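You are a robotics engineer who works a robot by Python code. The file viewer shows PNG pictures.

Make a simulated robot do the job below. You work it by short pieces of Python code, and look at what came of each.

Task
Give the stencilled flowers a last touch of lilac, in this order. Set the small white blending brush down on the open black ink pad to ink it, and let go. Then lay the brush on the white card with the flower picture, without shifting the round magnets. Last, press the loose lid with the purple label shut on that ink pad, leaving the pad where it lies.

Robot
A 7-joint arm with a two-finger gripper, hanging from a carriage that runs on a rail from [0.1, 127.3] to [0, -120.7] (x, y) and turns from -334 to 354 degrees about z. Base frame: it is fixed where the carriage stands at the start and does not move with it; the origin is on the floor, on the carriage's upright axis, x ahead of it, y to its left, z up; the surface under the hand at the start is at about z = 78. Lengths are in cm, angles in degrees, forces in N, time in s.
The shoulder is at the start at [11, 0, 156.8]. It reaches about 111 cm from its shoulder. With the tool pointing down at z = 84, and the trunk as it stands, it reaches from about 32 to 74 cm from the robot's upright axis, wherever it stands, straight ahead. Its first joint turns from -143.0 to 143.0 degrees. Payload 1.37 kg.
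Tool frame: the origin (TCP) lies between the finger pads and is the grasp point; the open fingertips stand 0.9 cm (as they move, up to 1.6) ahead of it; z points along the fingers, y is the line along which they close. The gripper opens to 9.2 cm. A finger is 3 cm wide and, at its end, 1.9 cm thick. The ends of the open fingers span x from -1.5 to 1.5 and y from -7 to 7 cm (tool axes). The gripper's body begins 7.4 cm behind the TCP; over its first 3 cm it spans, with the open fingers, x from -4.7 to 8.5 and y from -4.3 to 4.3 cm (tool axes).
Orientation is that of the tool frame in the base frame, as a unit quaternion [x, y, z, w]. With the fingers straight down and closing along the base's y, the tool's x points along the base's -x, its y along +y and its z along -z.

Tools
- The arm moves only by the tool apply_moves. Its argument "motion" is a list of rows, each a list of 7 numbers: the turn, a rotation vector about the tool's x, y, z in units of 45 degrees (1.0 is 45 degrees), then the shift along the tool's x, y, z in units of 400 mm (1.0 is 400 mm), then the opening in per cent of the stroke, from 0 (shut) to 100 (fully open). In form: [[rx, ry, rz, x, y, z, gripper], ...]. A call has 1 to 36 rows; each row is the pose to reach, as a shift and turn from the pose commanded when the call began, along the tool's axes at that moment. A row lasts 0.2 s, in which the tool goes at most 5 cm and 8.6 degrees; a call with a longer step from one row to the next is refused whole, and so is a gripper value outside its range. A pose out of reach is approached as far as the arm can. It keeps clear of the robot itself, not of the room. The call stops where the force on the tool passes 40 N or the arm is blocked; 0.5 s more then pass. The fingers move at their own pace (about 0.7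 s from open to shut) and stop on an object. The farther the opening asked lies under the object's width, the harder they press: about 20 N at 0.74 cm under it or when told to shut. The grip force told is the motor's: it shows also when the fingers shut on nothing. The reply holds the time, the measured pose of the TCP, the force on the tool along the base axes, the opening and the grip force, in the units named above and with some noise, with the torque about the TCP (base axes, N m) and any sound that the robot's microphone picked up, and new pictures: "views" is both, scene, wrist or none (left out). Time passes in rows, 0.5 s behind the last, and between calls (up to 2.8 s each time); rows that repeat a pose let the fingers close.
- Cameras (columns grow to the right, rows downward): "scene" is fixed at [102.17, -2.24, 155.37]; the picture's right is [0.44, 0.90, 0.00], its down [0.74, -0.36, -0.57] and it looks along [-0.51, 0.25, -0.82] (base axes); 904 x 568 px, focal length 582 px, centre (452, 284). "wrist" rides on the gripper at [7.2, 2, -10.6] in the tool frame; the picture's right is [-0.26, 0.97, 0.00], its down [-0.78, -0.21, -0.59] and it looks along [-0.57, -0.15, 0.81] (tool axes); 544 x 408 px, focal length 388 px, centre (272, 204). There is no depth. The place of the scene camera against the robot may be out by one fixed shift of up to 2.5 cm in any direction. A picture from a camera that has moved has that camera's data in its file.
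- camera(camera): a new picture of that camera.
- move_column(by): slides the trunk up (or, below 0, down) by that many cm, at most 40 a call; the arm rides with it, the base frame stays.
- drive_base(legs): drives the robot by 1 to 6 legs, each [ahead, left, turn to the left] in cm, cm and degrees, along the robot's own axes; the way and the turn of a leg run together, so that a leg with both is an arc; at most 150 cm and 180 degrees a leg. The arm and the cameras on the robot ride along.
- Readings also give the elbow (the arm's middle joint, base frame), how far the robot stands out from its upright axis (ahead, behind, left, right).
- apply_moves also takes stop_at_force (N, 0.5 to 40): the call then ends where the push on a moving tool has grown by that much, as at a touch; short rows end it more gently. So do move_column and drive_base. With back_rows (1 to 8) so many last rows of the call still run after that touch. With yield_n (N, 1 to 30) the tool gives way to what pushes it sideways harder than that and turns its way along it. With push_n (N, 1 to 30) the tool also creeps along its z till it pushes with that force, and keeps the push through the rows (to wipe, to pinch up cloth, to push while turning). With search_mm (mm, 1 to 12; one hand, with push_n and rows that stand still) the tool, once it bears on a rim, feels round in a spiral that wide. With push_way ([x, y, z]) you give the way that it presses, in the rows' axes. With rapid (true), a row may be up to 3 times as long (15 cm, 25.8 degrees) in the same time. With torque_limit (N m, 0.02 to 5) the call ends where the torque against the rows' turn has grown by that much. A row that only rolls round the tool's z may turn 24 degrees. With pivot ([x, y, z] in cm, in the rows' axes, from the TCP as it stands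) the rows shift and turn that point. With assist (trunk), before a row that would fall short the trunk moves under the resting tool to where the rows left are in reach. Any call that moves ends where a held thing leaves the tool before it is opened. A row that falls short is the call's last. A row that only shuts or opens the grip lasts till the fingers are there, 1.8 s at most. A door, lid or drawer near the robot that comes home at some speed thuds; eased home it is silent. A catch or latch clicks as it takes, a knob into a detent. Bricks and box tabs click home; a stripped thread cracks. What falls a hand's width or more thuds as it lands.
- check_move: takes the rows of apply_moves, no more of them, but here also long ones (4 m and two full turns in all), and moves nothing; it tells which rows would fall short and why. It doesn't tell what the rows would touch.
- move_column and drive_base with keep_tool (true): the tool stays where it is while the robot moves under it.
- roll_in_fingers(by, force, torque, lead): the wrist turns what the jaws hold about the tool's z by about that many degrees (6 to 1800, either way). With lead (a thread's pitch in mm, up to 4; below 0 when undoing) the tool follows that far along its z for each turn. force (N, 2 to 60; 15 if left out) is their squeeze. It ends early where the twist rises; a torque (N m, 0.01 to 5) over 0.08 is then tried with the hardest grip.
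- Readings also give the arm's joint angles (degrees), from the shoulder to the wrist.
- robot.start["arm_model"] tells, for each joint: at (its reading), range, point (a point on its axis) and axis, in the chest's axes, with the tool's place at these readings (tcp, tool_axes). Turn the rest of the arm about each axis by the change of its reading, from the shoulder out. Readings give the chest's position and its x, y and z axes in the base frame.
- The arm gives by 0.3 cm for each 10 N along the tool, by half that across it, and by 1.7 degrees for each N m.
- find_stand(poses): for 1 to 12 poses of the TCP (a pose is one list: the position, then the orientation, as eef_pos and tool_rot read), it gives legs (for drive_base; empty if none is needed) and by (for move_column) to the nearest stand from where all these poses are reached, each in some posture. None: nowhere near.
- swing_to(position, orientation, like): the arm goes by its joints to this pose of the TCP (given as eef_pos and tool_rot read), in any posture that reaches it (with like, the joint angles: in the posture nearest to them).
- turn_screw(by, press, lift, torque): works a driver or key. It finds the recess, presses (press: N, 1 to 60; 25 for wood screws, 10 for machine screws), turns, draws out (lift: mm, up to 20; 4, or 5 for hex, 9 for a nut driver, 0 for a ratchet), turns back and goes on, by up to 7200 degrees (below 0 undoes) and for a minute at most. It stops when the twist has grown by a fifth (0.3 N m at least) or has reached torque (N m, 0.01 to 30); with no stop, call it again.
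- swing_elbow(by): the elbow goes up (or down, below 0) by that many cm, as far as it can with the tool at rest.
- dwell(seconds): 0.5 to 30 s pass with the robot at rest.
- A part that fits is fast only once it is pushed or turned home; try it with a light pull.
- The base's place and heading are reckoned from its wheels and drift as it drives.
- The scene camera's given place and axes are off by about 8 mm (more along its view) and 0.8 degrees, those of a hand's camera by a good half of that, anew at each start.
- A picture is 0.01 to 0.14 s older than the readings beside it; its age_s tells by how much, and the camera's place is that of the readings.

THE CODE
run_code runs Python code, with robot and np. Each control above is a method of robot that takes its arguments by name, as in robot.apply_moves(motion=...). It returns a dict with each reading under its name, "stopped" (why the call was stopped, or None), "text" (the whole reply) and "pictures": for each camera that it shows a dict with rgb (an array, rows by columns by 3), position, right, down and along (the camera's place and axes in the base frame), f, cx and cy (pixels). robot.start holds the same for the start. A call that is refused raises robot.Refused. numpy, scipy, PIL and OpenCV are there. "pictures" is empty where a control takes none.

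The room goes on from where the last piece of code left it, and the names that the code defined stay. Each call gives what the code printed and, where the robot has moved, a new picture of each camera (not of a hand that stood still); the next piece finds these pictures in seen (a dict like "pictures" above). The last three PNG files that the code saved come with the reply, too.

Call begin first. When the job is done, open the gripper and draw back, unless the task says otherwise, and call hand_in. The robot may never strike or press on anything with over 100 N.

Request:
begin()

```text
The code runs in /workdir/runs/start0.
clock: 0.0
eef_pos: [65.05, 46.27, 107.08]
tool_rot: [0.0, 1.0, 0.001, 0.0]
contact_force: [0.6, 0.2, 0.2]
moment: [0.0, 0.02, 0.02]
width: 9.15
finger_force: 0.0
joint angles: [-36.6, 25.4, -2.8, 7.1, -1.4, -34.8, 41.6]
elbow: [48.01, 31.27, 132.9]
trunk travel left (down, up): [-40.0, 18.1]
robot x, y, heading: [-0.11, -0.13, -0.3]
stands out: [71.9, 14.0, 53.4, 10.8]
chest position: [-0.05, -0.06, 148.27]
chest axes: [[1.0, 0.0, 0.0], [0.0, 1.0, 0.0], [0.0, 0.0, 1.0]]
at 0 s; pictures: scene, wrist
```

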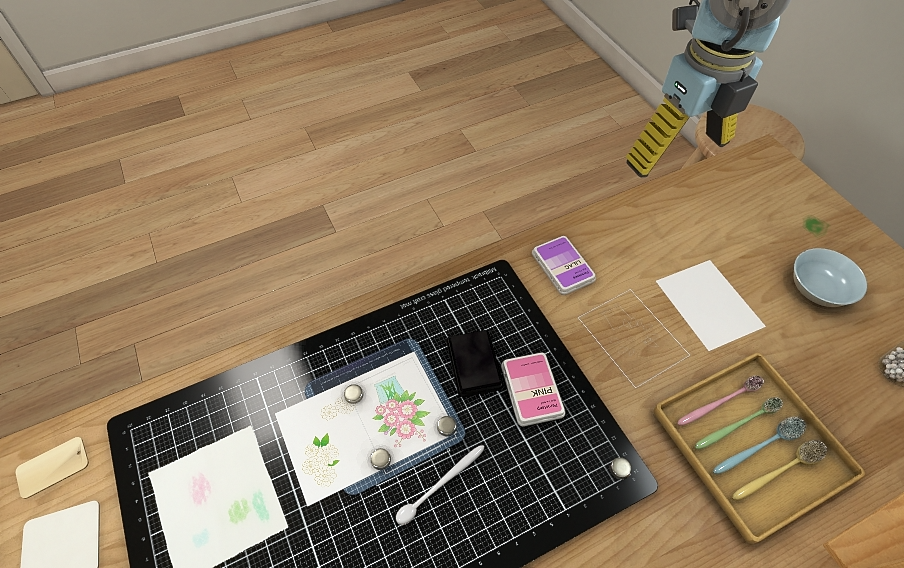

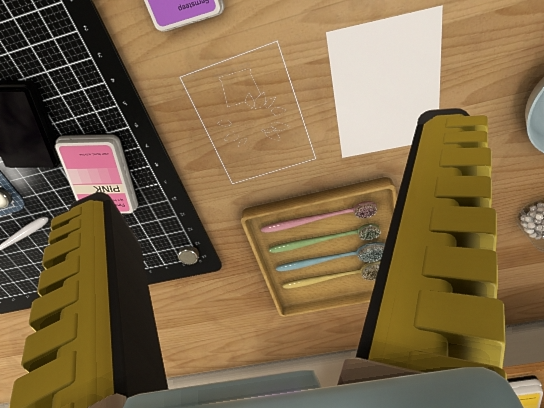

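```python
import numpy as np, cv2
from PIL import Image
from scipy.spatial.transform import Rotation as R
s=robot.start
print(s.keys())
for k,v in s.items():
    if k not in('pictures','text'): print(k,v)
for c,p in s['pictures'].items():
    print(c,{k:v for k,v in p.items() if k!='rgb'})
def crop(p,x0,y0,x1,y1,sc,name):
    im=Image.fromarray(p['rgb'][y0:y1,x0:x1]).resize(((x1-x0)*sc,(y1-y0)*sc),Image.BICUBIC); im.save(name)
crop(s['pictures']['scene'],260,210,660,560,3,'a.png')
```

```text
dict_keys(['stopped', 'text', 'clock', 'eef_pos', 'tool_rot', 'contact_force', 'moment', 'width', 'finger_force', 'joint angles', 'elbow', 'trunk travel left (down, up)', 'robot x, y, heading', 'stands out', 'chest position', 'chest axes', 'pictures', 'arm_model'])
stopped None
clock 0.0
eef_pos [65.05, 46.27, 107.08]
tool_rot [0.0, 1.0, 0.001, 0.0]
contact_force [0.6, 0.2, 0.2]
moment [0.0, 0.02, 0.02]
width 9.15
finger_force 0.0
joint angles [-36.6, 25.4, -2.8, 7.1, -1.4, -34.8, 41.6]
elbow [48.01, 31.27, 132.9]
trunk travel left (down, up) [-40.0, 18.1]
robot x, y, heading [-0.11, -0.13, -0.3]
stands out [71.9, 14.0, 53.4, 10.8]
chest position [-0.05, -0.06, 148.27]
chest axes [[1.0, 0.0, 0.0], [0.0, 1.0, 0.0], [0.0, 0.0, 1.0]]
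arm_model {'at': [-36.6, 25.35, -2.79, 7.11, -1.42, -34.84, 41.64], 'range': [[-141.0, 141.0], [-24.0, 37.0], [-36.0, 36.0], [-17.0, 37.0], [-164.0, 164.0], [-39.0, 39.0], [-172.0, 172.0]], 'point': [[11.0, 0.0, 8.5], [17.58, 4.89, -10.48], [28.0, 13.04, -13.76], [48.01, 31.12, -15.28], [52.94, 35.5, -13.56], [65.04, 46.26, -19.99], [65.04, 46.26, -25.99]], 'axis': [[0.0, 0.0, -1.0], [1.7887, -2.4085, 0.0], [-0.3868, -0.2873, -1.9411], [2.6768, -2.9709, -0.0937], [0.723, 0.6435, 0.2512], [1.9942, -2.2412, 0.0017], [0.0008, -0.0001, -1.0]], 'slides': [False, False, False, False, False, False, False], 'tcp': [65.06, 46.26, -41.29], 'tool_axes': [[-1.0, -0.0004, -0.0008], [-0.0004, 1.0, -0.0001], [0.0008, -0.0001, -1.0]]}
scene {'position': array([102.17,  -2.24, 155.37]), 'right': array([0.4376, 0.8992, 0.    ]), 'down': array([ 0.7406, -0.3605, -0.567 ]), 'along': array([-0.5099,  0.2481, -0.8237]), 'f': 582.0, 'cx': 452.0, 'cy': 284.0, 'age_s': 0.104}
wrist {'position': array([ 57.72,  48.24, 117.61]), 'right': array([0.259 , 0.9659, 0.0011]), 'down': array([ 0.7801, -0.2099,  0.5894]), 'along': array([ 0.5695, -0.1518, -0.8078]), 'f': 388.0, 'cx': 272.0, 'cy': 204.0, 'age_s': 0.031}
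at 0 s; pictures: a.png
```

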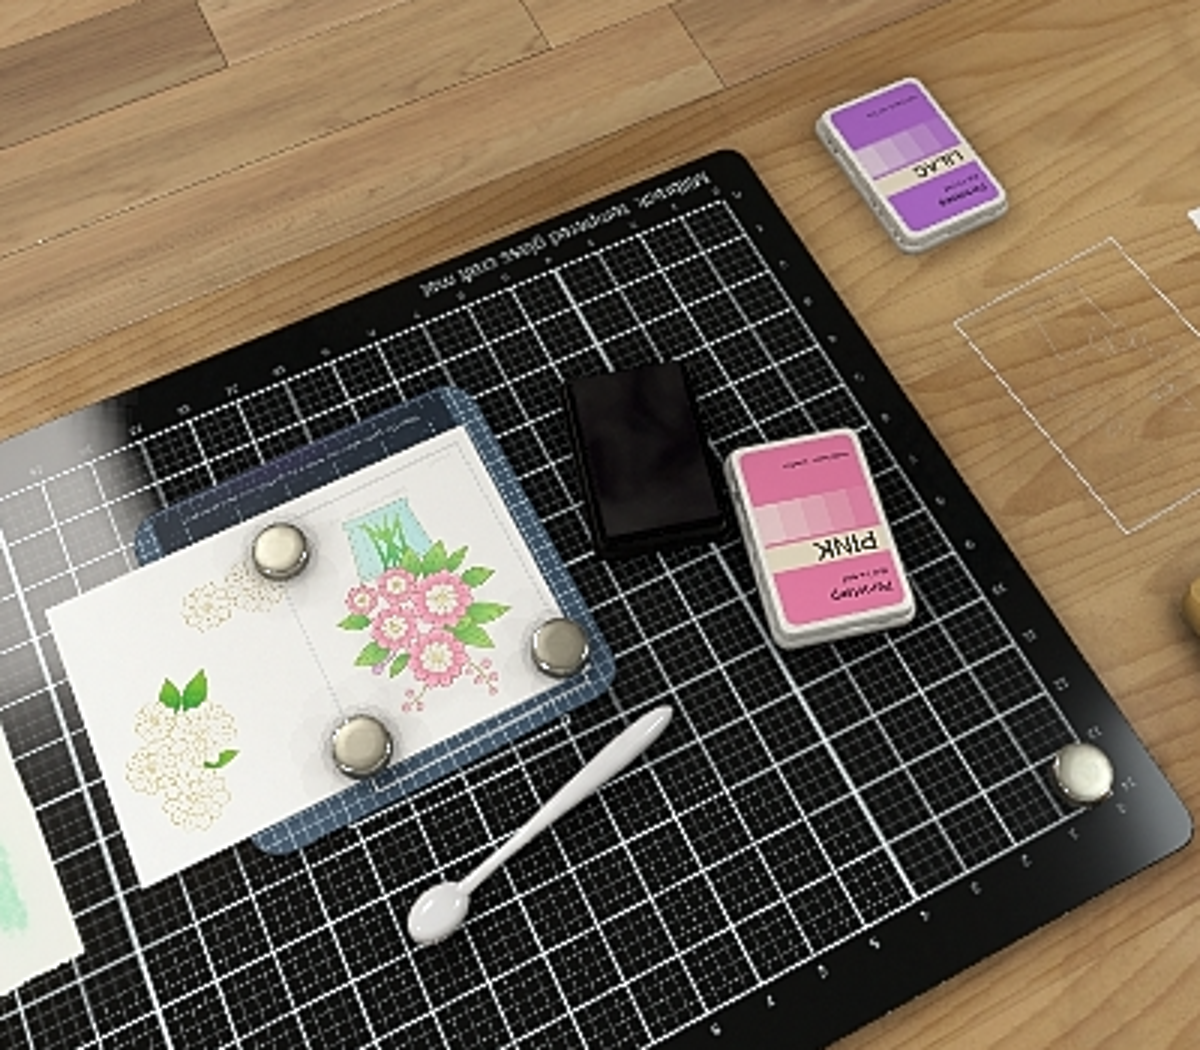

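```python
def ray(p,u,v):
    d=p['along']+p['right']*(u-p['cx'])/p['f']+p['down']*(v-p['cy'])/p['f']
    return np.array(p['position'],float),d/np.linalg.norm(d)
def bp(p,u,v,z):
    o,d=ray(p,u,v); return o+d*(z-o[2])/d[2]
def proj(p,X):
    d=np.array(X,float)-p['position']; z=d@p['along']
    return np.array([p['cx']+p['f']*(d@p['right'])/z,p['cy']+p['f']*(d@p['down'])/z])
def tri(obs):
    A=np.zeros((3,3));b=np.zeros(3)
    for p,u,v in obs:
        o,d=ray(p,u,v);M=np.eye(3)-np.outer(d,d);A+=M;b+=M@o
    X=np.linalg.solve(A,b)
    return X,[np.round(proj(p,X)-[u,v],1) for p,u,v in obs]
np.set_printoptions(precision=2,suppress=True)
S0=s['pictures']['scene'];W0=s['pictures']['wrist']
for n,(u,v,z) in dict(head=(406,514,80),tail=(483,447,79),pad1=(449,336,80),pad2=(487,331,80),pad3=(501,381,80),pad4=(460,388,80),lid1=(532,249,79),lid2=(565,235,79),lid3=(596,277,79),lid4=(563,292,79),m1=(353,393,79),m2=(380,458,79),m3=(446,426,79),m4=(621,467,79),c1=(275,413,78.5),c2=(414,352,78.5),c4=(308,505,78.5),pink=(533,388,80)).items():
    print(n,bp(S0,u,v,z))
print(tri([(S0,621,467),(W0,188,257)]))
print(tri([(S0,711,261),(W0,442,6)]))
print(tri([(S0,657,281),(W0,326,32)]))
print(tri([(S0,710,350),(W0,342,157)]))
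print(tri([(S0,636,387),(W0,232,183)]))
print(tri([(S0,483,446),(W0,47,218)]))
```

```text
head [84.06  0.25 80.  ]
tail [80.47 12.92 79.  ]
pad1 [63.73 15.97 80.  ]
pad2 [65.44 21.43 80.  ]
pad3 [73.47 19.41 80.  ]
pad4 [71.9  13.73 80.  ]
lid1 [54.36 35.81 79.  ]
lid2 [54.21 42.35 79.  ]
lid3 [63.79 42.16 79.  ]
lid4 [63.94 35.84 79.  ]
m1 [65.57  0.03 79.  ]
m2 [75.83 -0.   79.  ]
m3 [75.68  9.74 79.  ]
m4 [90.74 27.93 79.  ]
c1 [ 63.4  -10.76  78.5 ]
c2 [63.13 10.48 78.5 ]
c4 [ 77.24 -10.47  78.5 ]
pink [76.37 22.92 80.  ]
(array([90.65, 27.74, 79.13]), [array([-1.4, -0.3]), array([1.1, 0.6])])
(array([68.35, 62.37, 76.9 ]), [array([-1.6,  0.1]), array([2.5, 1.1])])
(array([67.77, 51.36, 77.3 ]), [array([-2.3, -0.3]), array([3.1, 1.9])])
(array([81.72, 50.62, 77.51]), [array([-1.9,  0. ]), array([1.9, 1. ])])
(array([81.77, 36.98, 77.6 ]), [array([-1.9, -0.4]), array([1.9, 1. ])])
(array([80.04, 12.88, 78.71]), [array([-1.9, -1. ]), array([2.3, 0.9])])
at 0 s; pictures: none, as the robot has not moved
```

```python
def Rz(yaw,tilt=None):
    # tool down, tool x along base -x rotated by yaw about base z
    return R.from_euler('z',yaw,degrees=True)*R.from_quat([0,1,0,0])
def pose(p,r): return list(map(float,p))+list(map(float,r.as_quat()))
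for ya in (105,-75):
    ps=[pose([82,7,79],Rz(ya)),pose([82,7,95],Rz(ya)),pose([68,17,80],Rz(-15)),pose([68,17,95],Rz(-15)),pose([59,39,79],Rz(0)),pose([70,-5,79],Rz(0))]
    print(robot.find_stand(poses=ps)['text'])
```

```text
legs: None
by: None
legs: None
by: None
at 0 s; pictures: scene, wrist
```

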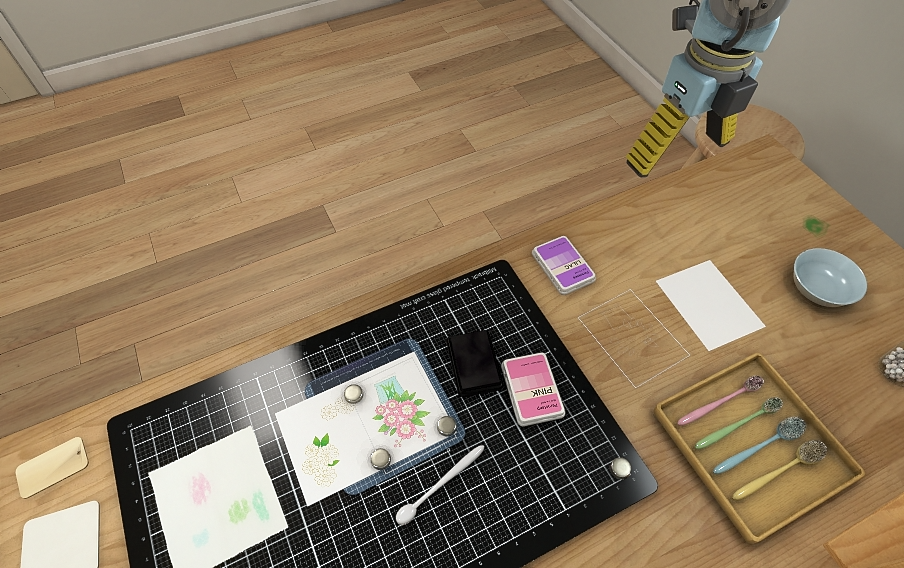

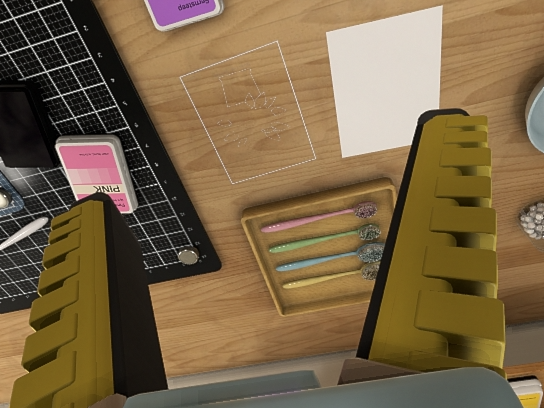

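```python
for n,p,ya in [('b',[82,7,79],105),('b',[82,7,79],-75),('b',[82,7,95],105),('b',[82,7,95],-75),('pad',[68,17,80],-15),('pad',[68,17,95],-15),('lid',[59,39,79],0),('card',[70,-5,79],0)]:
    print(n,p,ya,robot.find_stand(poses=[pose(p,Rz(ya))])['text'].replace('\n',' '))
for ya in (105,-75):
  for z in (85,90,95):
    print(ya,z,robot.find_stand(poses=[pose([82,7,79],Rz(ya)),pose([82,7,z],Rz(ya))])['text'].replace('\n',' '))
```

```text
b [82, 7, 79] 105 legs: [] by: -40.0
b [82, 7, 79] -75 legs: [] by: -40.0
b [82, 7, 95] 105 legs: [] by: -30.0
b [82, 7, 95] -75 legs: [] by: -30.0
pad [68, 17, 80] -15 legs: [] by: -20.0
pad [68, 17, 95] -15 legs: [] by: 0.0
lid [59, 39, 79] 0 legs: [] by: -20.0
card [70, -5, 79] 0 legs: [] by: -20.0
105 85 legs: [] by: -40.0
105 90 legs: [] by: -40.0
105 95 legs: [] by: -30.0
-75 85 legs: [] by: -40.0
-75 90 legs: [] by: -40.0
-75 95 legs: [] by: -30.0
at 0 s; pictures: scene, wrist
```

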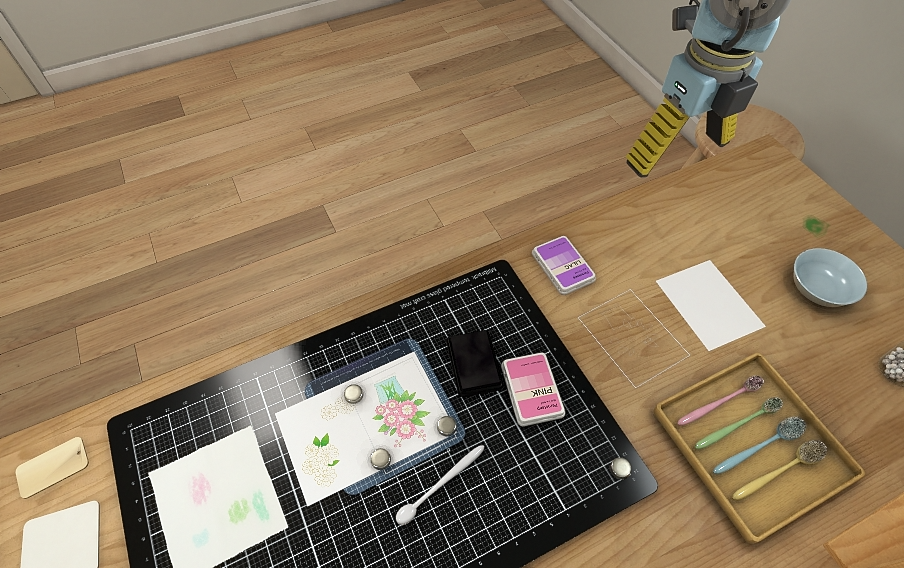

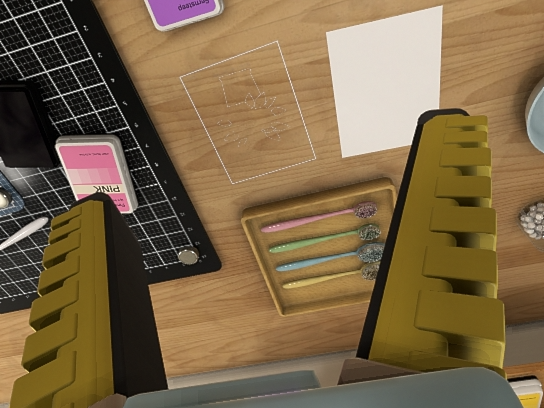

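```python
last=dict(s)
def upd(r,show=True):
    global last
    last=r
    if show:
        print('pos',r['eef_pos'],'rot',r['tool_rot'],'F',r['contact_force'],'M',r['moment'],'w',r['width'],'ff',r['finger_force'],'stop',r['stopped'])
    return r
cmd={'p':np.array(s['eef_pos']),'r':R.from_quat(s['tool_rot']),'g':100.}
def sync():
    cmd['p']=np.array(last['eef_pos']);cmd['r']=R.from_quat(last['tool_rot'])
def rows_to(p,r=None,g=None,step=3.0,astep=6.0,hold=0,ease=True):
    p=np.array(p,float); r=cmd['r'] if r is None else r; g=cmd['g'] if g is None else g
    dp=cmd['r'].inv().apply(p-cmd['p']); rv=(cmd['r'].inv()*r).as_rotvec(degrees=True)
    n=int(max(1,np.ceil(np.linalg.norm(dp)/step),np.ceil(np.linalg.norm(rv)/astep)))
    ts=[(i+1)/n for i in range(n)]
    if ease and n>=3 and n+2+hold<=36:
        w=np.array([0.4,0.75]+[1]*(n-2)+[0.75,0.4]); ts=np.cumsum(w)/w.sum()
    rows=[list(rv*t/45)+list(dp*t/40)+[g] for t in ts]
    rows+= [rows[-1]]*hold
    return [[float(x) for x in row] for row in rows],p,r,g
def chk(p,r=None):
    rows,*_=rows_to(p,r); t=robot.check_move(motion=rows[:36])['text']; print(t); return t
def go(p,r=None,g=None,step=3.0,astep=6.0,hold=0,ease=True,views='none',show=True,**kw):
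    rows,p,r,g=rows_to(p,r,g,step,astep,hold,ease)
    res=robot.apply_moves(motion=rows,views=views,**kw); upd(res,show)
    cmd['g']=g
    err=np.linalg.norm(np.array(res['eef_pos'])-p)
    if res['stopped'] or err>0.6:
        print('!! err',round(err,2),res['text']); sync()
    else:
        cmd['p']=p;cmd['r']=r
    return res
def snap(c='wrist'):
    return robot.camera(camera=c)['pictures'][c]
chk([62,18,100],Rz(0))
r=go([62,18,100],Rz(0)); print(r['text'])
```

```text
every row is in reach
pos [61.92, 17.97, 100.02] rot [0.0, 1.0, 0.002, 0.0] F [-0.7, 1.0, 0.2] M [0.0, -0.03, 0.01] w 9.15 ff 0.0 stop None
clock: 3.5
eef_pos: [61.92, 17.97, 100.02]
tool_rot: [0.0, 1.0, 0.002, 0.0]
contact_force: [-0.7, 1.0, 0.2]
moment: [0.0, -0.03, 0.01]
width: 9.15
finger_force: 0.0
joint angles: [4.2, 10.0, -29.2, 22.1, -57.5, -39.7, -2.7]
elbow: [39.57, 19.28, 121.52]
joints allow a turn about the tool's z of: [170.0, -170.0]
trunk travel left (down, up): [-40.0, 18.1]
robot x, y, heading: [-0.11, -0.13, -0.3]
stands out: [67.4, 14.0, 26.5, 10.0]
chest position: [-0.05, -0.05, 148.27]
chest axes: [[1.0, 0.0, 0.0], [0.0, 1.0, 0.0001], [0.0, -0.0001, 1.0]]
at 4 s; pictures: scene, wrist
```

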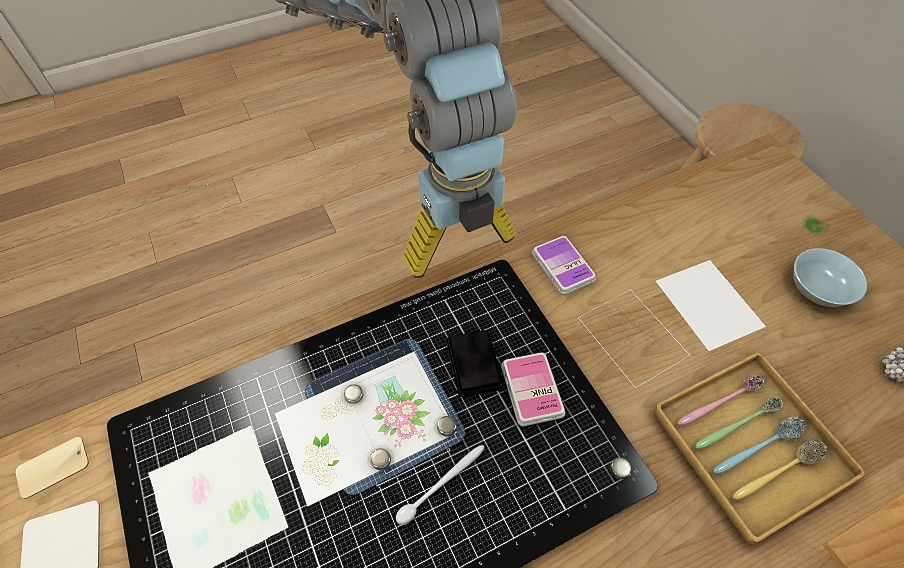

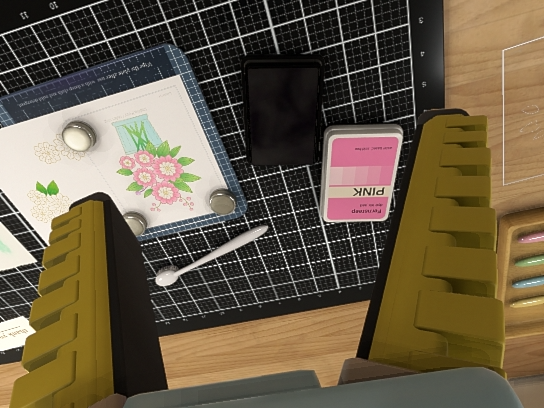

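```python
W1=seen['wrist'];S1=seen['scene']
crop(W1,130,30,420,300,4,'a.png')
am=s['arm_model']
def fk(q,full=False):
    T=np.eye(4);pts=[]
    for i in range(7):
        a=np.array(am['axis'][i]);pt=np.array(am['point'][i])
        pts.append(T[:3,:3]@pt+T[:3,3])
        Rm=R.from_rotvec(a*np.radians(q[i]-am['at'][i])).as_matrix()
        Ti=np.eye(4);Ti[:3,:3]=Rm;Ti[:3,3]=pt-Rm@pt;T=T@Ti
    p=T[:3,:3]@am['tcp']+T[:3,3];Rt=T[:3,:3]@np.array(am['tool_axes']).T
    return (p,Rt,np.array(pts)) if full else (p,Rt)
p,Rt,pts=fk(last['joint angles'],True);print(p+last['chest position'],Rt,pts+last['chest position'])
```

```text
[62.1  19.9  96.33] [[-1. -0.  0.]
 [-0.  1.  0.]
 [-0.  0. -1.]] [[ 10.95  -0.05 156.77]
 [ 19.13  -0.65 137.79]
 [ 25.95  -0.82 125.99]
 [ 38.85  20.91 116.45]
 [ 44.8   20.62 119.77]
 [ 62.07  19.85 117.63]
 [ 62.07  19.87 111.63]]
at 4 s; pictures: a.png
```

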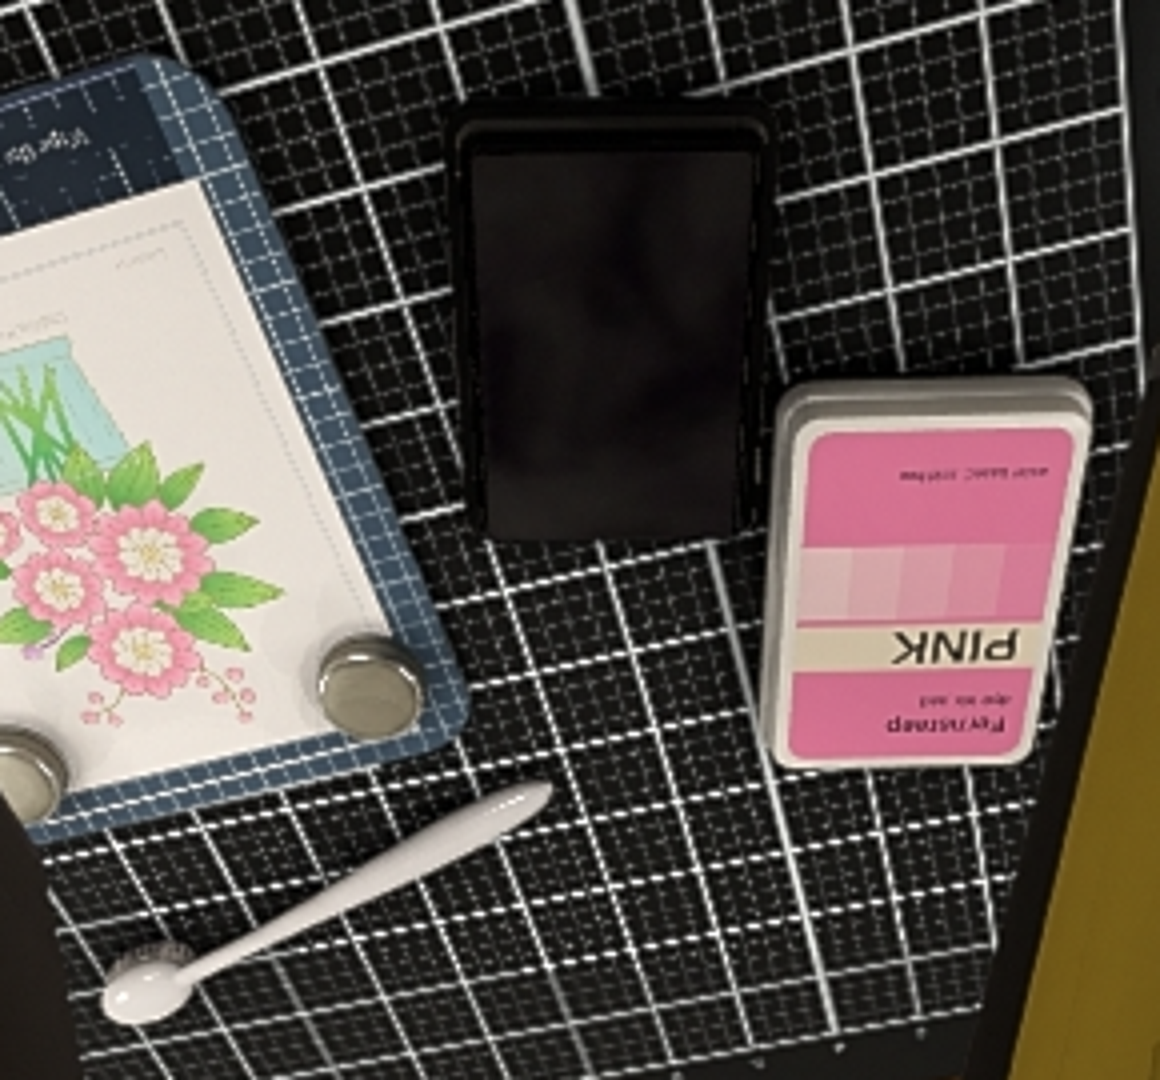

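```python
r=upd(robot.move_column(by=-20,keep_tool=True));print(r['text'])
sync()
```

```text
pos [61.81, 18.03, 100.09] rot [0.0, 1.0, 0.001, 0.0] F [-0.2, 0.0, 0.2] M [-0.01, 0.0, -0.01] w 9.15 ff 0.1 stop None
clock: 5.3
eef_pos: [61.81, 18.03, 100.09]
tool_rot: [0.0, 1.0, 0.001, 0.0]
contact_force: [-0.2, 0.0, 0.2]
moment: [-0.01, 0.0, -0.01]
width: 9.15
finger_force: 0.1
joint angles: [6.5, 9.9, -31.2, 21.6, -60.6, -39.3, -2.9]
elbow: [39.43, 18.91, 122.16]
out of reach, approached as far as the arm can: row 1
trunk travel left (down, up): [-39.6, 18.5]
robot x, y, heading: [-0.11, -0.13, -0.3]
stands out: [67.4, 14.0, 26.5, 10.0]
chest position: [-0.12, -0.09, 147.93]
chest axes: [[1.0, 0.0, 0.0], [0.0, 1.0, 0.0], [0.0, 0.0, 1.0]]
at 5 s; pictures: scene, wrist
```

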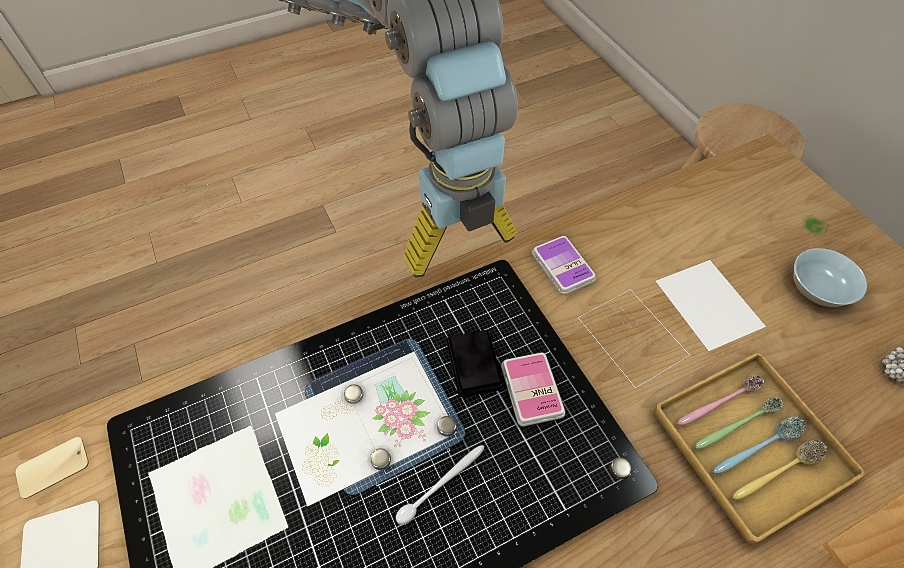

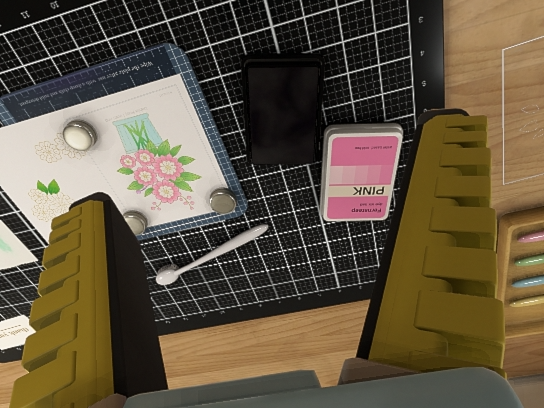

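```python
def chk2(p,r=None):
    rows,*_=rows_to(p,r,step=5,astep=8.5,ease=False); return robot.check_move(motion=rows[:36])['text'].replace('\n',' ')
for rr in (60,65,70,75,80,82,84):
    for z in (85,95,105,115,125):
        print(rr,z,chk2([rr,5,z],Rz(0))[:230])
```

```text
60 85 every row is in reach
60 95 every row is in reach
60 105 would fall short: row 3 (row 3: joint 3, 6 at its end (1 is at the shoulder); short by 4.8 cm and 1.0 degrees; the last pose is in reach with the trunk moved by 5.0 cm; with assist the robot looks for a place from which the rows a
60 115 would fall short: row 1, 2, 3, 4 (row 1: joint 3, 6 at its end (1 is at the shoulder); short by 0.7 cm and 0.0 degrees; the last pose is in reach with the trunk moved by 15.0 cm; with assist the robot looks for a place from which 
60 125 would fall short: row 1, 2, 3, 4, 5, 6 (row 1: joint 3, 6 at its end (1 is at the shoulder); short by 1.2 cm and 0.0 degrees; no clear posture reaches the last pose from here; it does with the tool turned by [21.0, -21.0, 0.0] deg
65 85 every row is in reach
65 95 every row is in reach
65 105 would fall short: row 3 (row 3: joint 3, 6 at its end (1 is at the shoulder); short by 3.7 cm and 1.0 degrees; the last pose is in reach with the trunk moved by 5.0 cm; with assist the robot looks for a place from which the rows a
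65 115 would fall short: row 2, 3, 4, 5 (row 2: joint 3, 6 at its end (1 is at the shoulder); short by 3.2 cm and 1.0 degrees; the last pose is in reach with the trunk moved by 15.0 cm; with assist the robot looks for a place from which 
65 125 would fall short: row 1, 2, 3, 4, 5, 6 (row 1: joint 3, 6 at its end (1 is at the shoulder); short by 1.2 cm and 0.0 degrees; no clear posture reaches the last pose from here; it does with the tool turned by [21.0, 21.0, 0.0] degr
70 85 every row is in reach
70 95 every row is in reach
70 105 every row is in reach
70 115 would fall short: row 2, 3, 4, 5 (row 2: joint 3, 6 at its end (1 is at the shoulder); short by 3.3 cm and 0.0 degrees; the last pose is in reach with the trunk moved by 10.0 cm; with assist the robot looks for a place from which 
70 125 would fall short: row 1, 2, 3, 4, 5, 6 (row 1: joint 3, 6 at its end (1 is at the shoulder); short by 0.9 cm and 0.0 degrees; no clear posture reaches the last pose from here; it does with the tool turned by [-11.0, 11.0, 0.0] deg
75 85 every row is in reach
75 95 every row is in reach
75 105 every row is in reach
75 115 would fall short: row 2, 3, 4, 5 (row 2: joint 3, 6 at its end (1 is at the shoulder); short by 3.0 cm and 0.0 degrees; another posture of the arm reaches the last pose; with assist the robot looks for a place from which the rows 
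75 125 would fall short: row 2, 3, 4, 5, 6, 7 (row 2: joint 3, 6 at its end (1 is at the shoulder); short by 4.3 cm and 0.0 degrees; another posture of the arm reaches the last pose; with assist the robot looks for a place from which the
80 85 would fall short: row 6 (row 6: the arm can't take that pose from this posture; short by 4.4 cm and 0.0 degrees; the last pose is in reach with the trunk moved by -10.0 cm; with assist the robot looks for a place from which the ro
80 95 every row is in reach
80 105 every row is in reach
80 115 every row is in reach
80 125 would fall short: row 2, 3, 4, 5, 6, 7 (row 2: joint 3, 6 at its end (1 is at the shoulder); short by 4.2 cm and 0.0 degrees; another posture of the arm reaches the last pose; with assist the robot looks for a place from which the
82 85 would fall short: row 5, 6 (row 5: the arm can't take that pose from this posture; short by 1.8 cm and 0.0 degrees; the last pose is in reach with the trunk moved by -20.0 cm; with assist the robot looks for a place from which the
82 95 would fall short: row 5 (row 5: the arm can't take that pose from this posture; short by 2.1 cm and 0.0 degrees; the last pose is in reach with the trunk moved by -10.0 cm; with assist the robot looks for a place from which the ro
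82 105 every row is in reach
82 115 every row is in reach
82 125 would fall short: row 2, 3, 4, 5, 6, 7 (row 2: joint 3, 6 at its end (1 is at the shoulder); short by 3.8 cm and 0.0 degrees; another posture of the arm reaches the last pose; with assist the robot looks for a place from which the
84 85 would fall short: row 5, 6 (row 5: the arm can't take that pose from this posture; short by 3.6 cm and 0.0 degrees; no clear posture reaches the last pose from here; it does with the tool turned by [0.0, -30.0, 0.0] degrees about 
84 95 would fall short: row 6 (row 6: the arm can't take that pose from this posture; short by 4.4 cm and 0.0 degrees; no clear posture reaches the last pose from here; it does with the tool turned by [11.0, -11.0, 0.0] degrees about th
84 105 would fall short: row 6 (row 6: the arm can't take that pose from this posture; short by 1.5 cm and 0.0 degrees; no clear posture reaches the last pose from here; it does with the tool turned by [11.0, -11.0, 0.0] degrees about th
84 115 every row is in reach
84 125 would fall short: row 2, 3, 4, 5, 6, 7, 8 (row 2: joint 3, 6 at its end (1 is at the shoulder); short by 2.3 cm and 0.0 degrees; no clear posture reaches the last pose from here; it does with the tool turned by [11.0, -11.0, 0.0]
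at 5 s; pictures: scene, wrist
```

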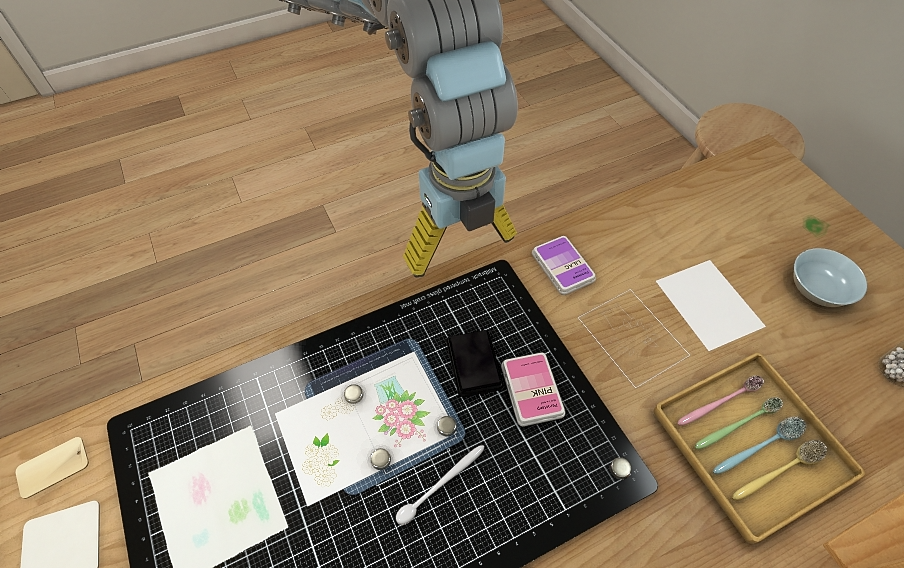

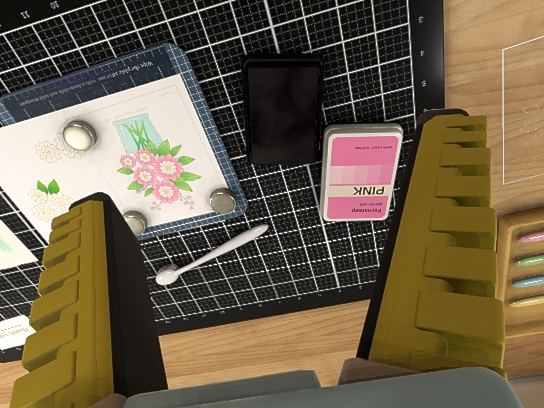

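```python
views=[]
def keep(name):
    r=robot.camera(camera='wrist'); p=dict(r['pictures']['wrist']); p['name']=name
    p['eef']=np.array(r.get('eef_pos',last['eef_pos'])); p['rot']=R.from_quat(r.get('tool_rot',last['tool_rot']))
    views.append(p); return p
keep('v0')
r=upd(robot.move_column(by=-10)); sync()
go([66,17,89],Rz(0),hold=2)
p=keep('v1'); print(robot.camera(camera='wrist').keys())
print(last['text'])
def bright(p,x0,y0,x1,y1,sc,name,gam=0.5):
    a=(255*(p['rgb'][y0:y1,x0:x1]/255.)**gam).astype(np.uint8)
    Image.fromarray(a).resize(((x1-x0)*sc,(y1-y0)*sc),Image.BICUBIC).save(name)
bright(p,0,0,544,408,2,'a.png')
```

```text
pos [61.88, 17.98, 90.13] rot [0.0, 1.0, 0.001, 0.0] F [-0.9, -0.7, -0.5] M [-0.02, -0.01, 0.0] w 9.15 ff 0.1 stop None
pos [66.03, 17.09, 89.0] rot [0.0, 1.0, 0.001, 0.0] F [0.2, 1.0, -0.5] M [0.0, 0.0, 0.02] w 9.15 ff 0.1 stop None
dict_keys(['stopped', 'text', 'taken', 'pictures'])
clock: 8.0
eef_pos: [66.03, 17.09, 89.0]
tool_rot: [0.0, 1.0, 0.001, 0.0]
contact_force: [0.2, 1.0, -0.5]
mean force: [0.68, 0.18, -0.12]
moment: [0.0, 0.0, 0.02]
width: 9.15
finger_force: 0.1
joint angles: [14.5, 11.8, -30.0, 17.8, -51.0, -38.2, 3.4]
elbow: [43.71, 15.69, 112.11]
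joints allow a turn about the tool's z of: [160.0, -170.0]
trunk travel left (down, up): [-29.6, 28.5]
robot x, y, heading: [-0.11, -0.13, -0.3]
stands out: [71.6, 14.0, 24.1, 10.2]
chest position: [-0.11, -0.01, 138.01]
chest axes: [[1.0, 0.0, 0.0], [0.0, 1.0, 0.0], [0.0, 0.0, 1.0]]
at 8 s; pictures: scene, wrist, a.png
```

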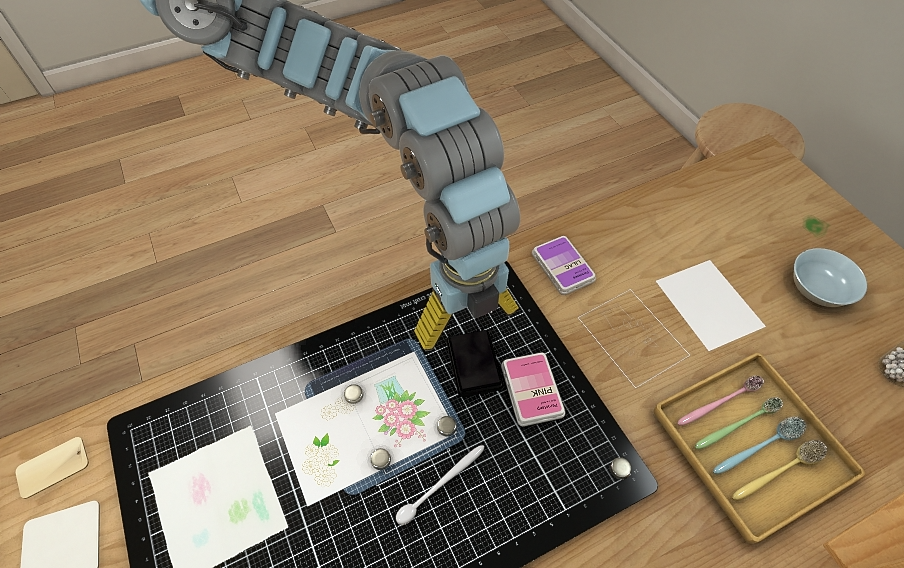

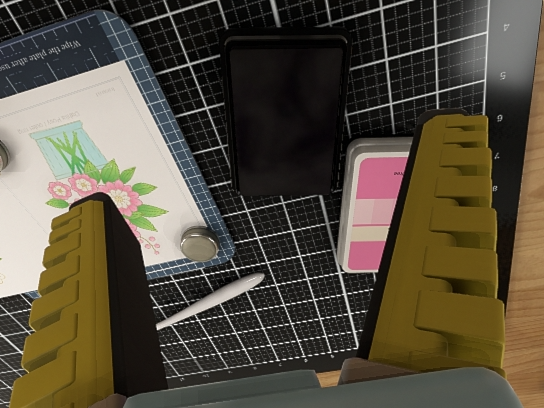

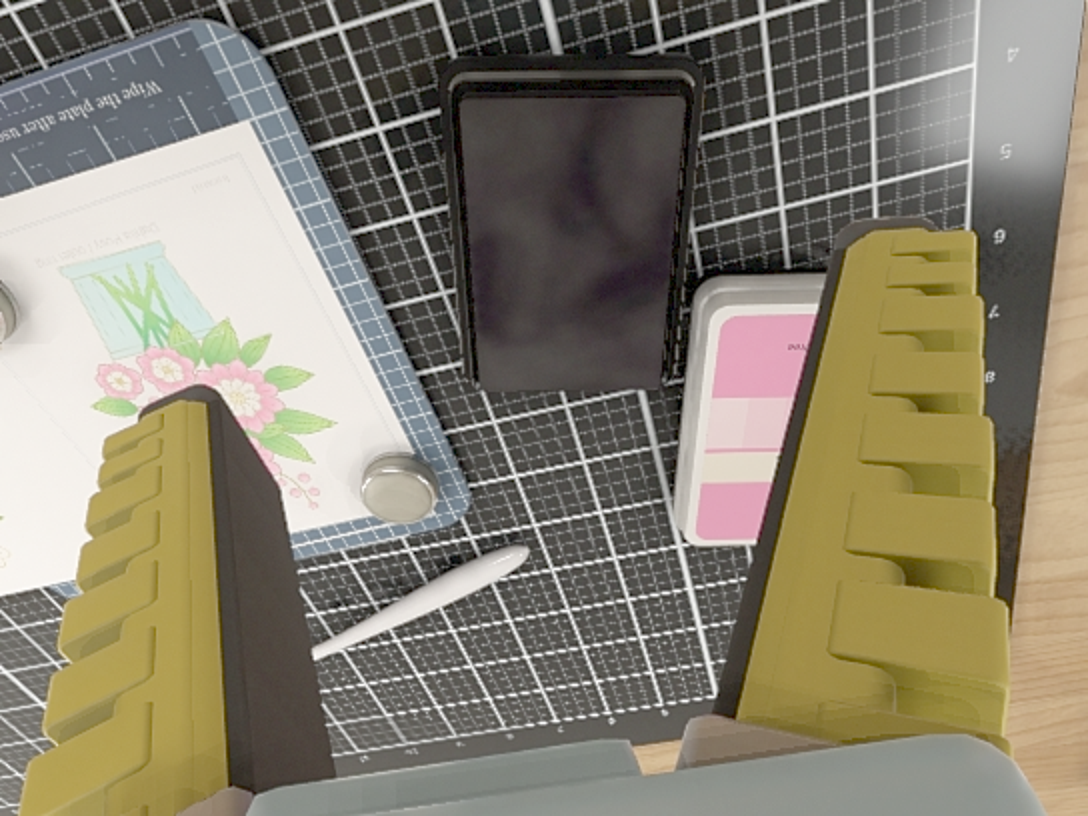

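```python
go([69,17,89],Rz(0))
go([69,17,89],Rz(75),hold=2); p=keep('v2'); bright(p,0,0,544,408,2,'a.png')
go([70,17,89],Rz(150),hold=2); p=keep('v3'); bright(p,0,0,544,408,2,'b.png')
print(last['text'])
go([70,17,89],Rz(20));
go([69,17,89],Rz(-90),hold=2); p=keep('v4'); bright(p,0,0,544,408,2,'c.png')
print(last['text'])
```

```text
pos [68.85, 16.94, 88.99] rot [-0.001, 1.0, -0.002, -0.001] F [-0.2, 0.4, 0.4] M [0.0, -0.02, -0.01] w 9.15 ff 0.0 stop None
pos [69.02, 16.9, 88.91] rot [-0.609, 0.793, -0.001, 0.001] F [0.6, -1.1, 1.3] M [0.0, 0.05, 0.02] w 9.15 ff 0.1 stop None
pos [70.0, 16.95, 89.0] rot [0.966, -0.257, 0.001, 0.002] F [1.3, 0.7, 0.3] M [-0.03, -0.03, -0.01] w 9.15 ff 0.0 stop None
clock: 15.7
eef_pos: [70.0, 16.95, 89.0]
tool_rot: [0.966, -0.257, 0.001, 0.002]
contact_force: [1.3, 0.7, 0.3]
mean force: [0.1, 0.35, -0.03]
moment: [-0.03, -0.03, -0.01]
width: 9.15
finger_force: 0.0
joint angles: [26.9, 15.7, -31.8, 10.8, -39.8, -35.4, -134.4]
elbow: [47.91, 11.01, 114.41]
joints allow a turn about the tool's z of: [310.0, -50.0]
trunk travel left (down, up): [-29.6, 28.5]
robot x, y, heading: [-0.11, -0.13, -0.3]
stands out: [77.6, 14.0, 23.9, 13.1]
chest position: [-0.09, -0.05, 137.74]
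chest axes: [[1.0, 0.0, 0.0], [0.0, 1.0, 0.0], [0.0, 0.0, 1.0]]
pos [69.78, 17.07, 88.92] rot [-0.174, 0.985, -0.001, 0.0] F [-0.9, 0.3, -0.6] M [-0.02, -0.05, -0.01] w 9.15 ff 0.0 stop None
pos [69.11, 17.11, 89.03] rot [0.708, 0.706, 0.0, 0.0] F [0.2, 0.4, 0.1] M [-0.01, 0.0, 0.0] w 9.15 ff 0.1 stop None
clock: 25.6
eef_pos: [69.11, 17.11, 89.03]
tool_rot: [0.708, 0.706, 0.0, 0.0]
contact_force: [0.2, 0.4, 0.1]
mean force: [-0.08, 0.13, -0.16]
moment: [-0.01, 0.0, 0.0]
width: 9.15
finger_force: 0.1
joint angles: [17.9, 14.1, -28.3, 14.7, -41.4, -37.2, 99.8]
elbow: [46.62, 13.43, 112.79]
joints allow a turn about the tool's z of: [70.0, -280.0]
trunk travel left (down, up): [-29.6, 28.5]
robot x, y, heading: [-0.11, -0.13, -0.3]
stands out: [76.1, 14.0, 26.9, 10.9]
chest position: [-0.14, 0.01, 138.16]
chest axes: [[1.0, 0.0, 0.0], [0.0, 1.0, 0.0], [0.0, 0.0, 1.0]]
at 26 s; pictures: scene, wrist, a.png, b.png, c.png
```

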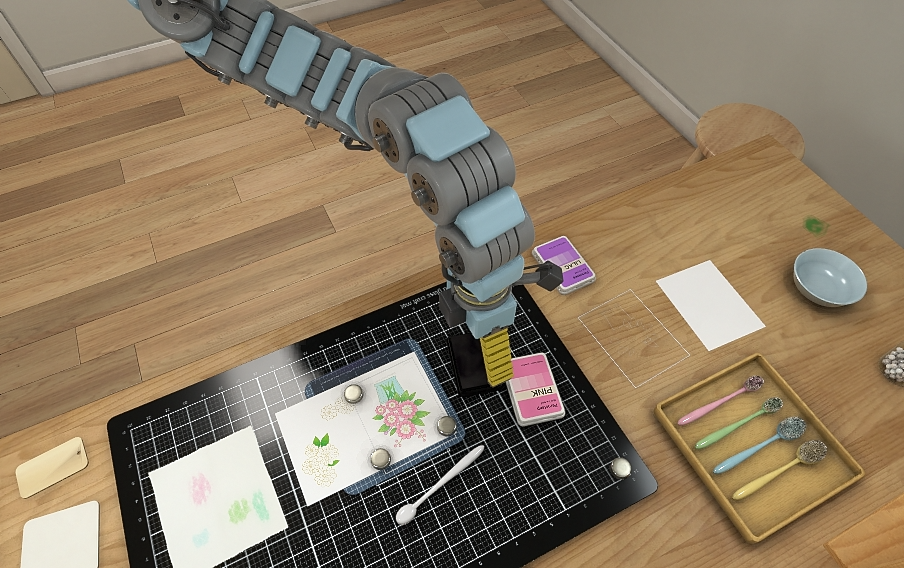

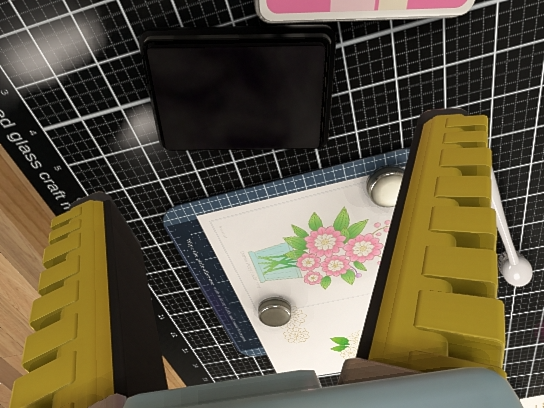

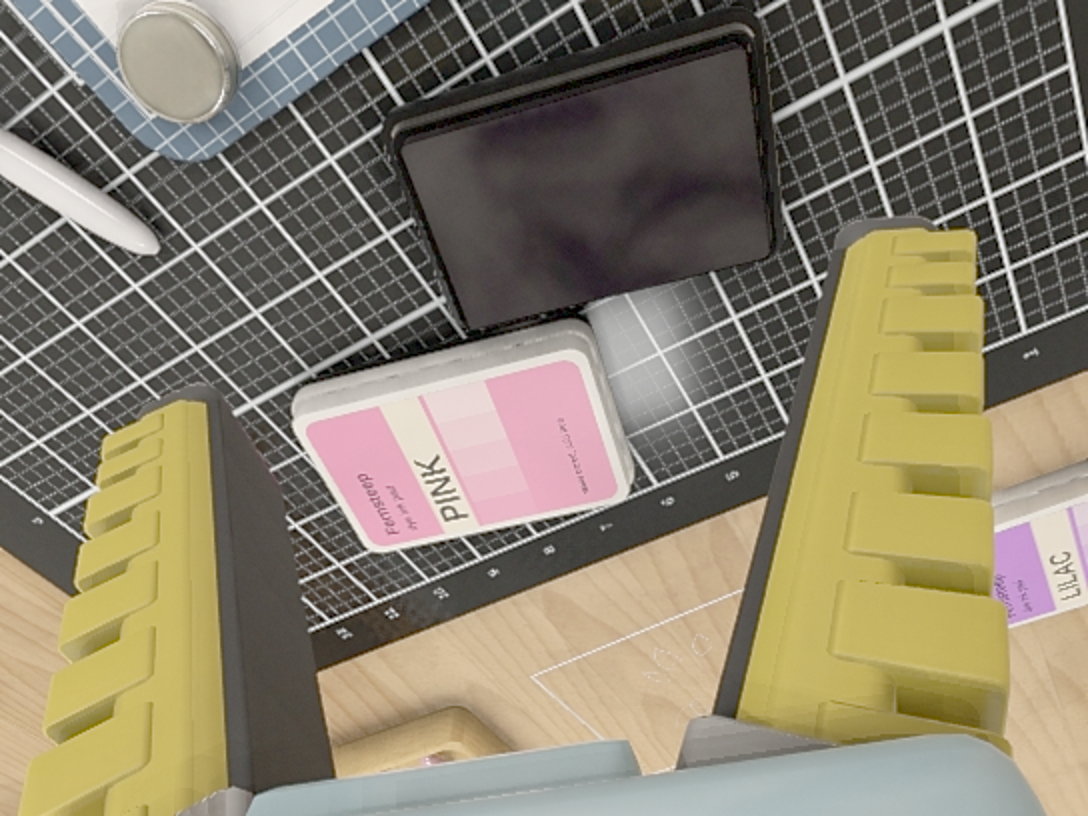

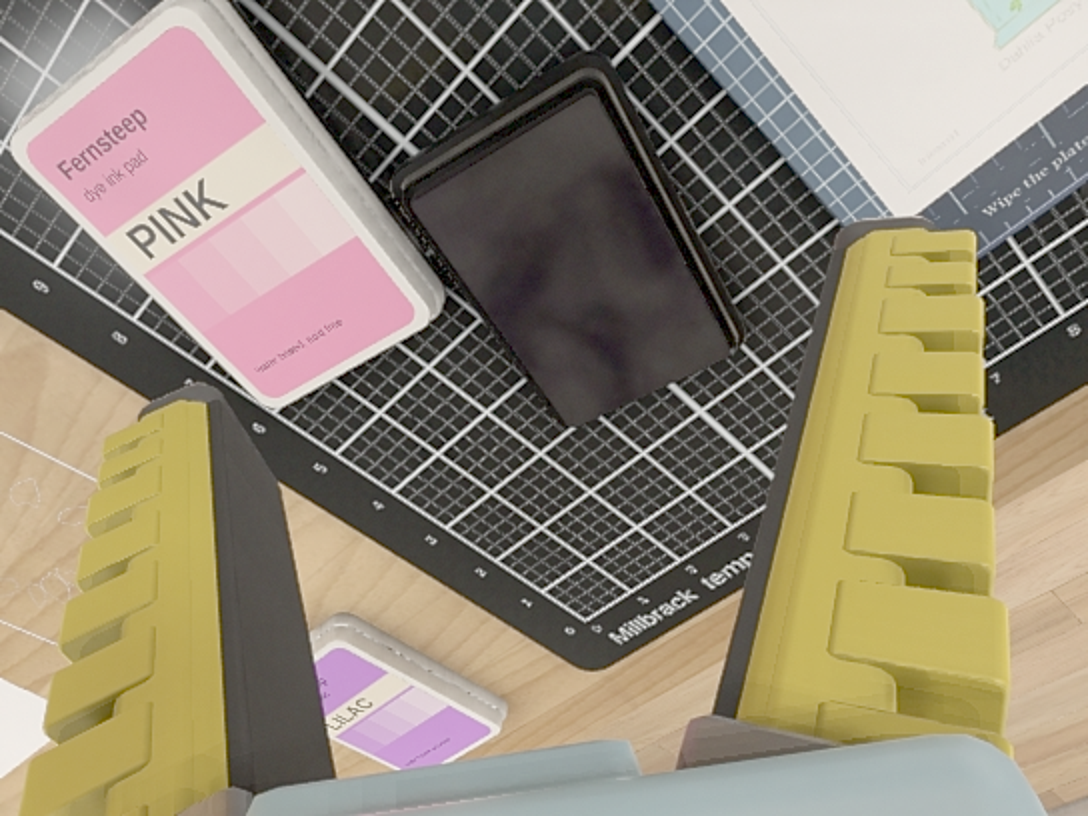

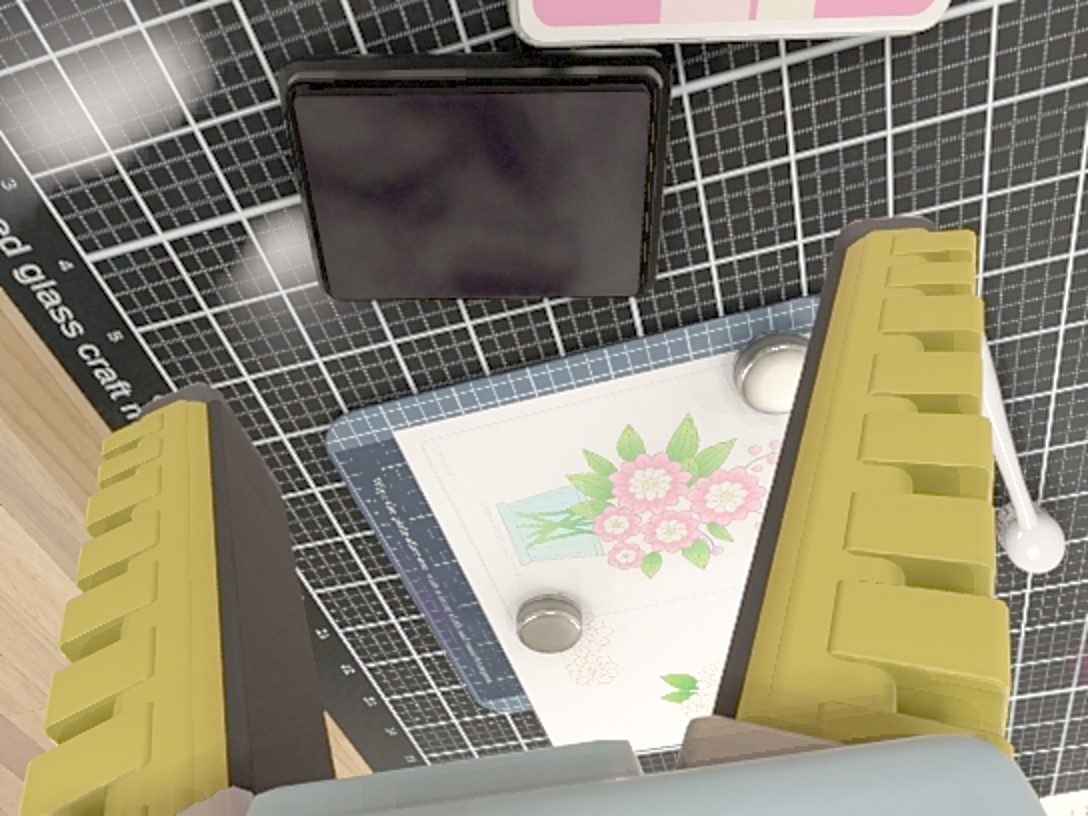

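```python
def ortho(p,x0,x1,y0,y1,z,res=0.05,gam=0.6):
    xs=np.arange(x0,x1,res);ys=np.arange(y0,y1,res)
    X,Y=np.meshgrid(xs,ys,indexing='ij')  # rows = x, columns = y
    d=np.stack([X,Y,np.full_like(X,z)],-1)-p['position']
    zz=d@p['along'];u=p['cx']+p['f']*(d@p['right'])/zz;v=p['cy']+p['f']*(d@p['down'])/zz
    u[zz<=0]=-10
    im=cv2.remap(p['rgb'],(u-PO).astype(np.float32),(v-PO).astype(np.float32),cv2.INTER_CUBIC)
    return (255*(im/255.)**gam).astype(np.uint8)
PO=0.5
ims=[ortho(p,56,86,2,32,78.3,0.06) for p in views]+[ortho(S0,56,86,2,32,78.3,0.06)]
Image.fromarray(np.vstack([np.hstack(ims[:3]),np.hstack(ims[3:])])).save('a.png')
for p in views:
    print(p['name'],p['rot'].inv().apply(p['position']-p['eef']),p['rot'].inv().apply(p['along'])*100)
```

```text
v0 [  7.24   1.94 -10.5 ] [-56.87 -15.43  80.79]
v1 [  7.39   1.88 -10.64] [-56.8  -15.58  80.82]
v2 [  7.15   2.02 -10.63] [-56.8  -15.87  80.77]
v3 [  7.07   1.9  -10.57] [-56.69 -15.61  80.89]
v4 [  7.06   1.76 -10.37] [-56.75 -15.14  80.93]
at 26 s; pictures: a.png
```

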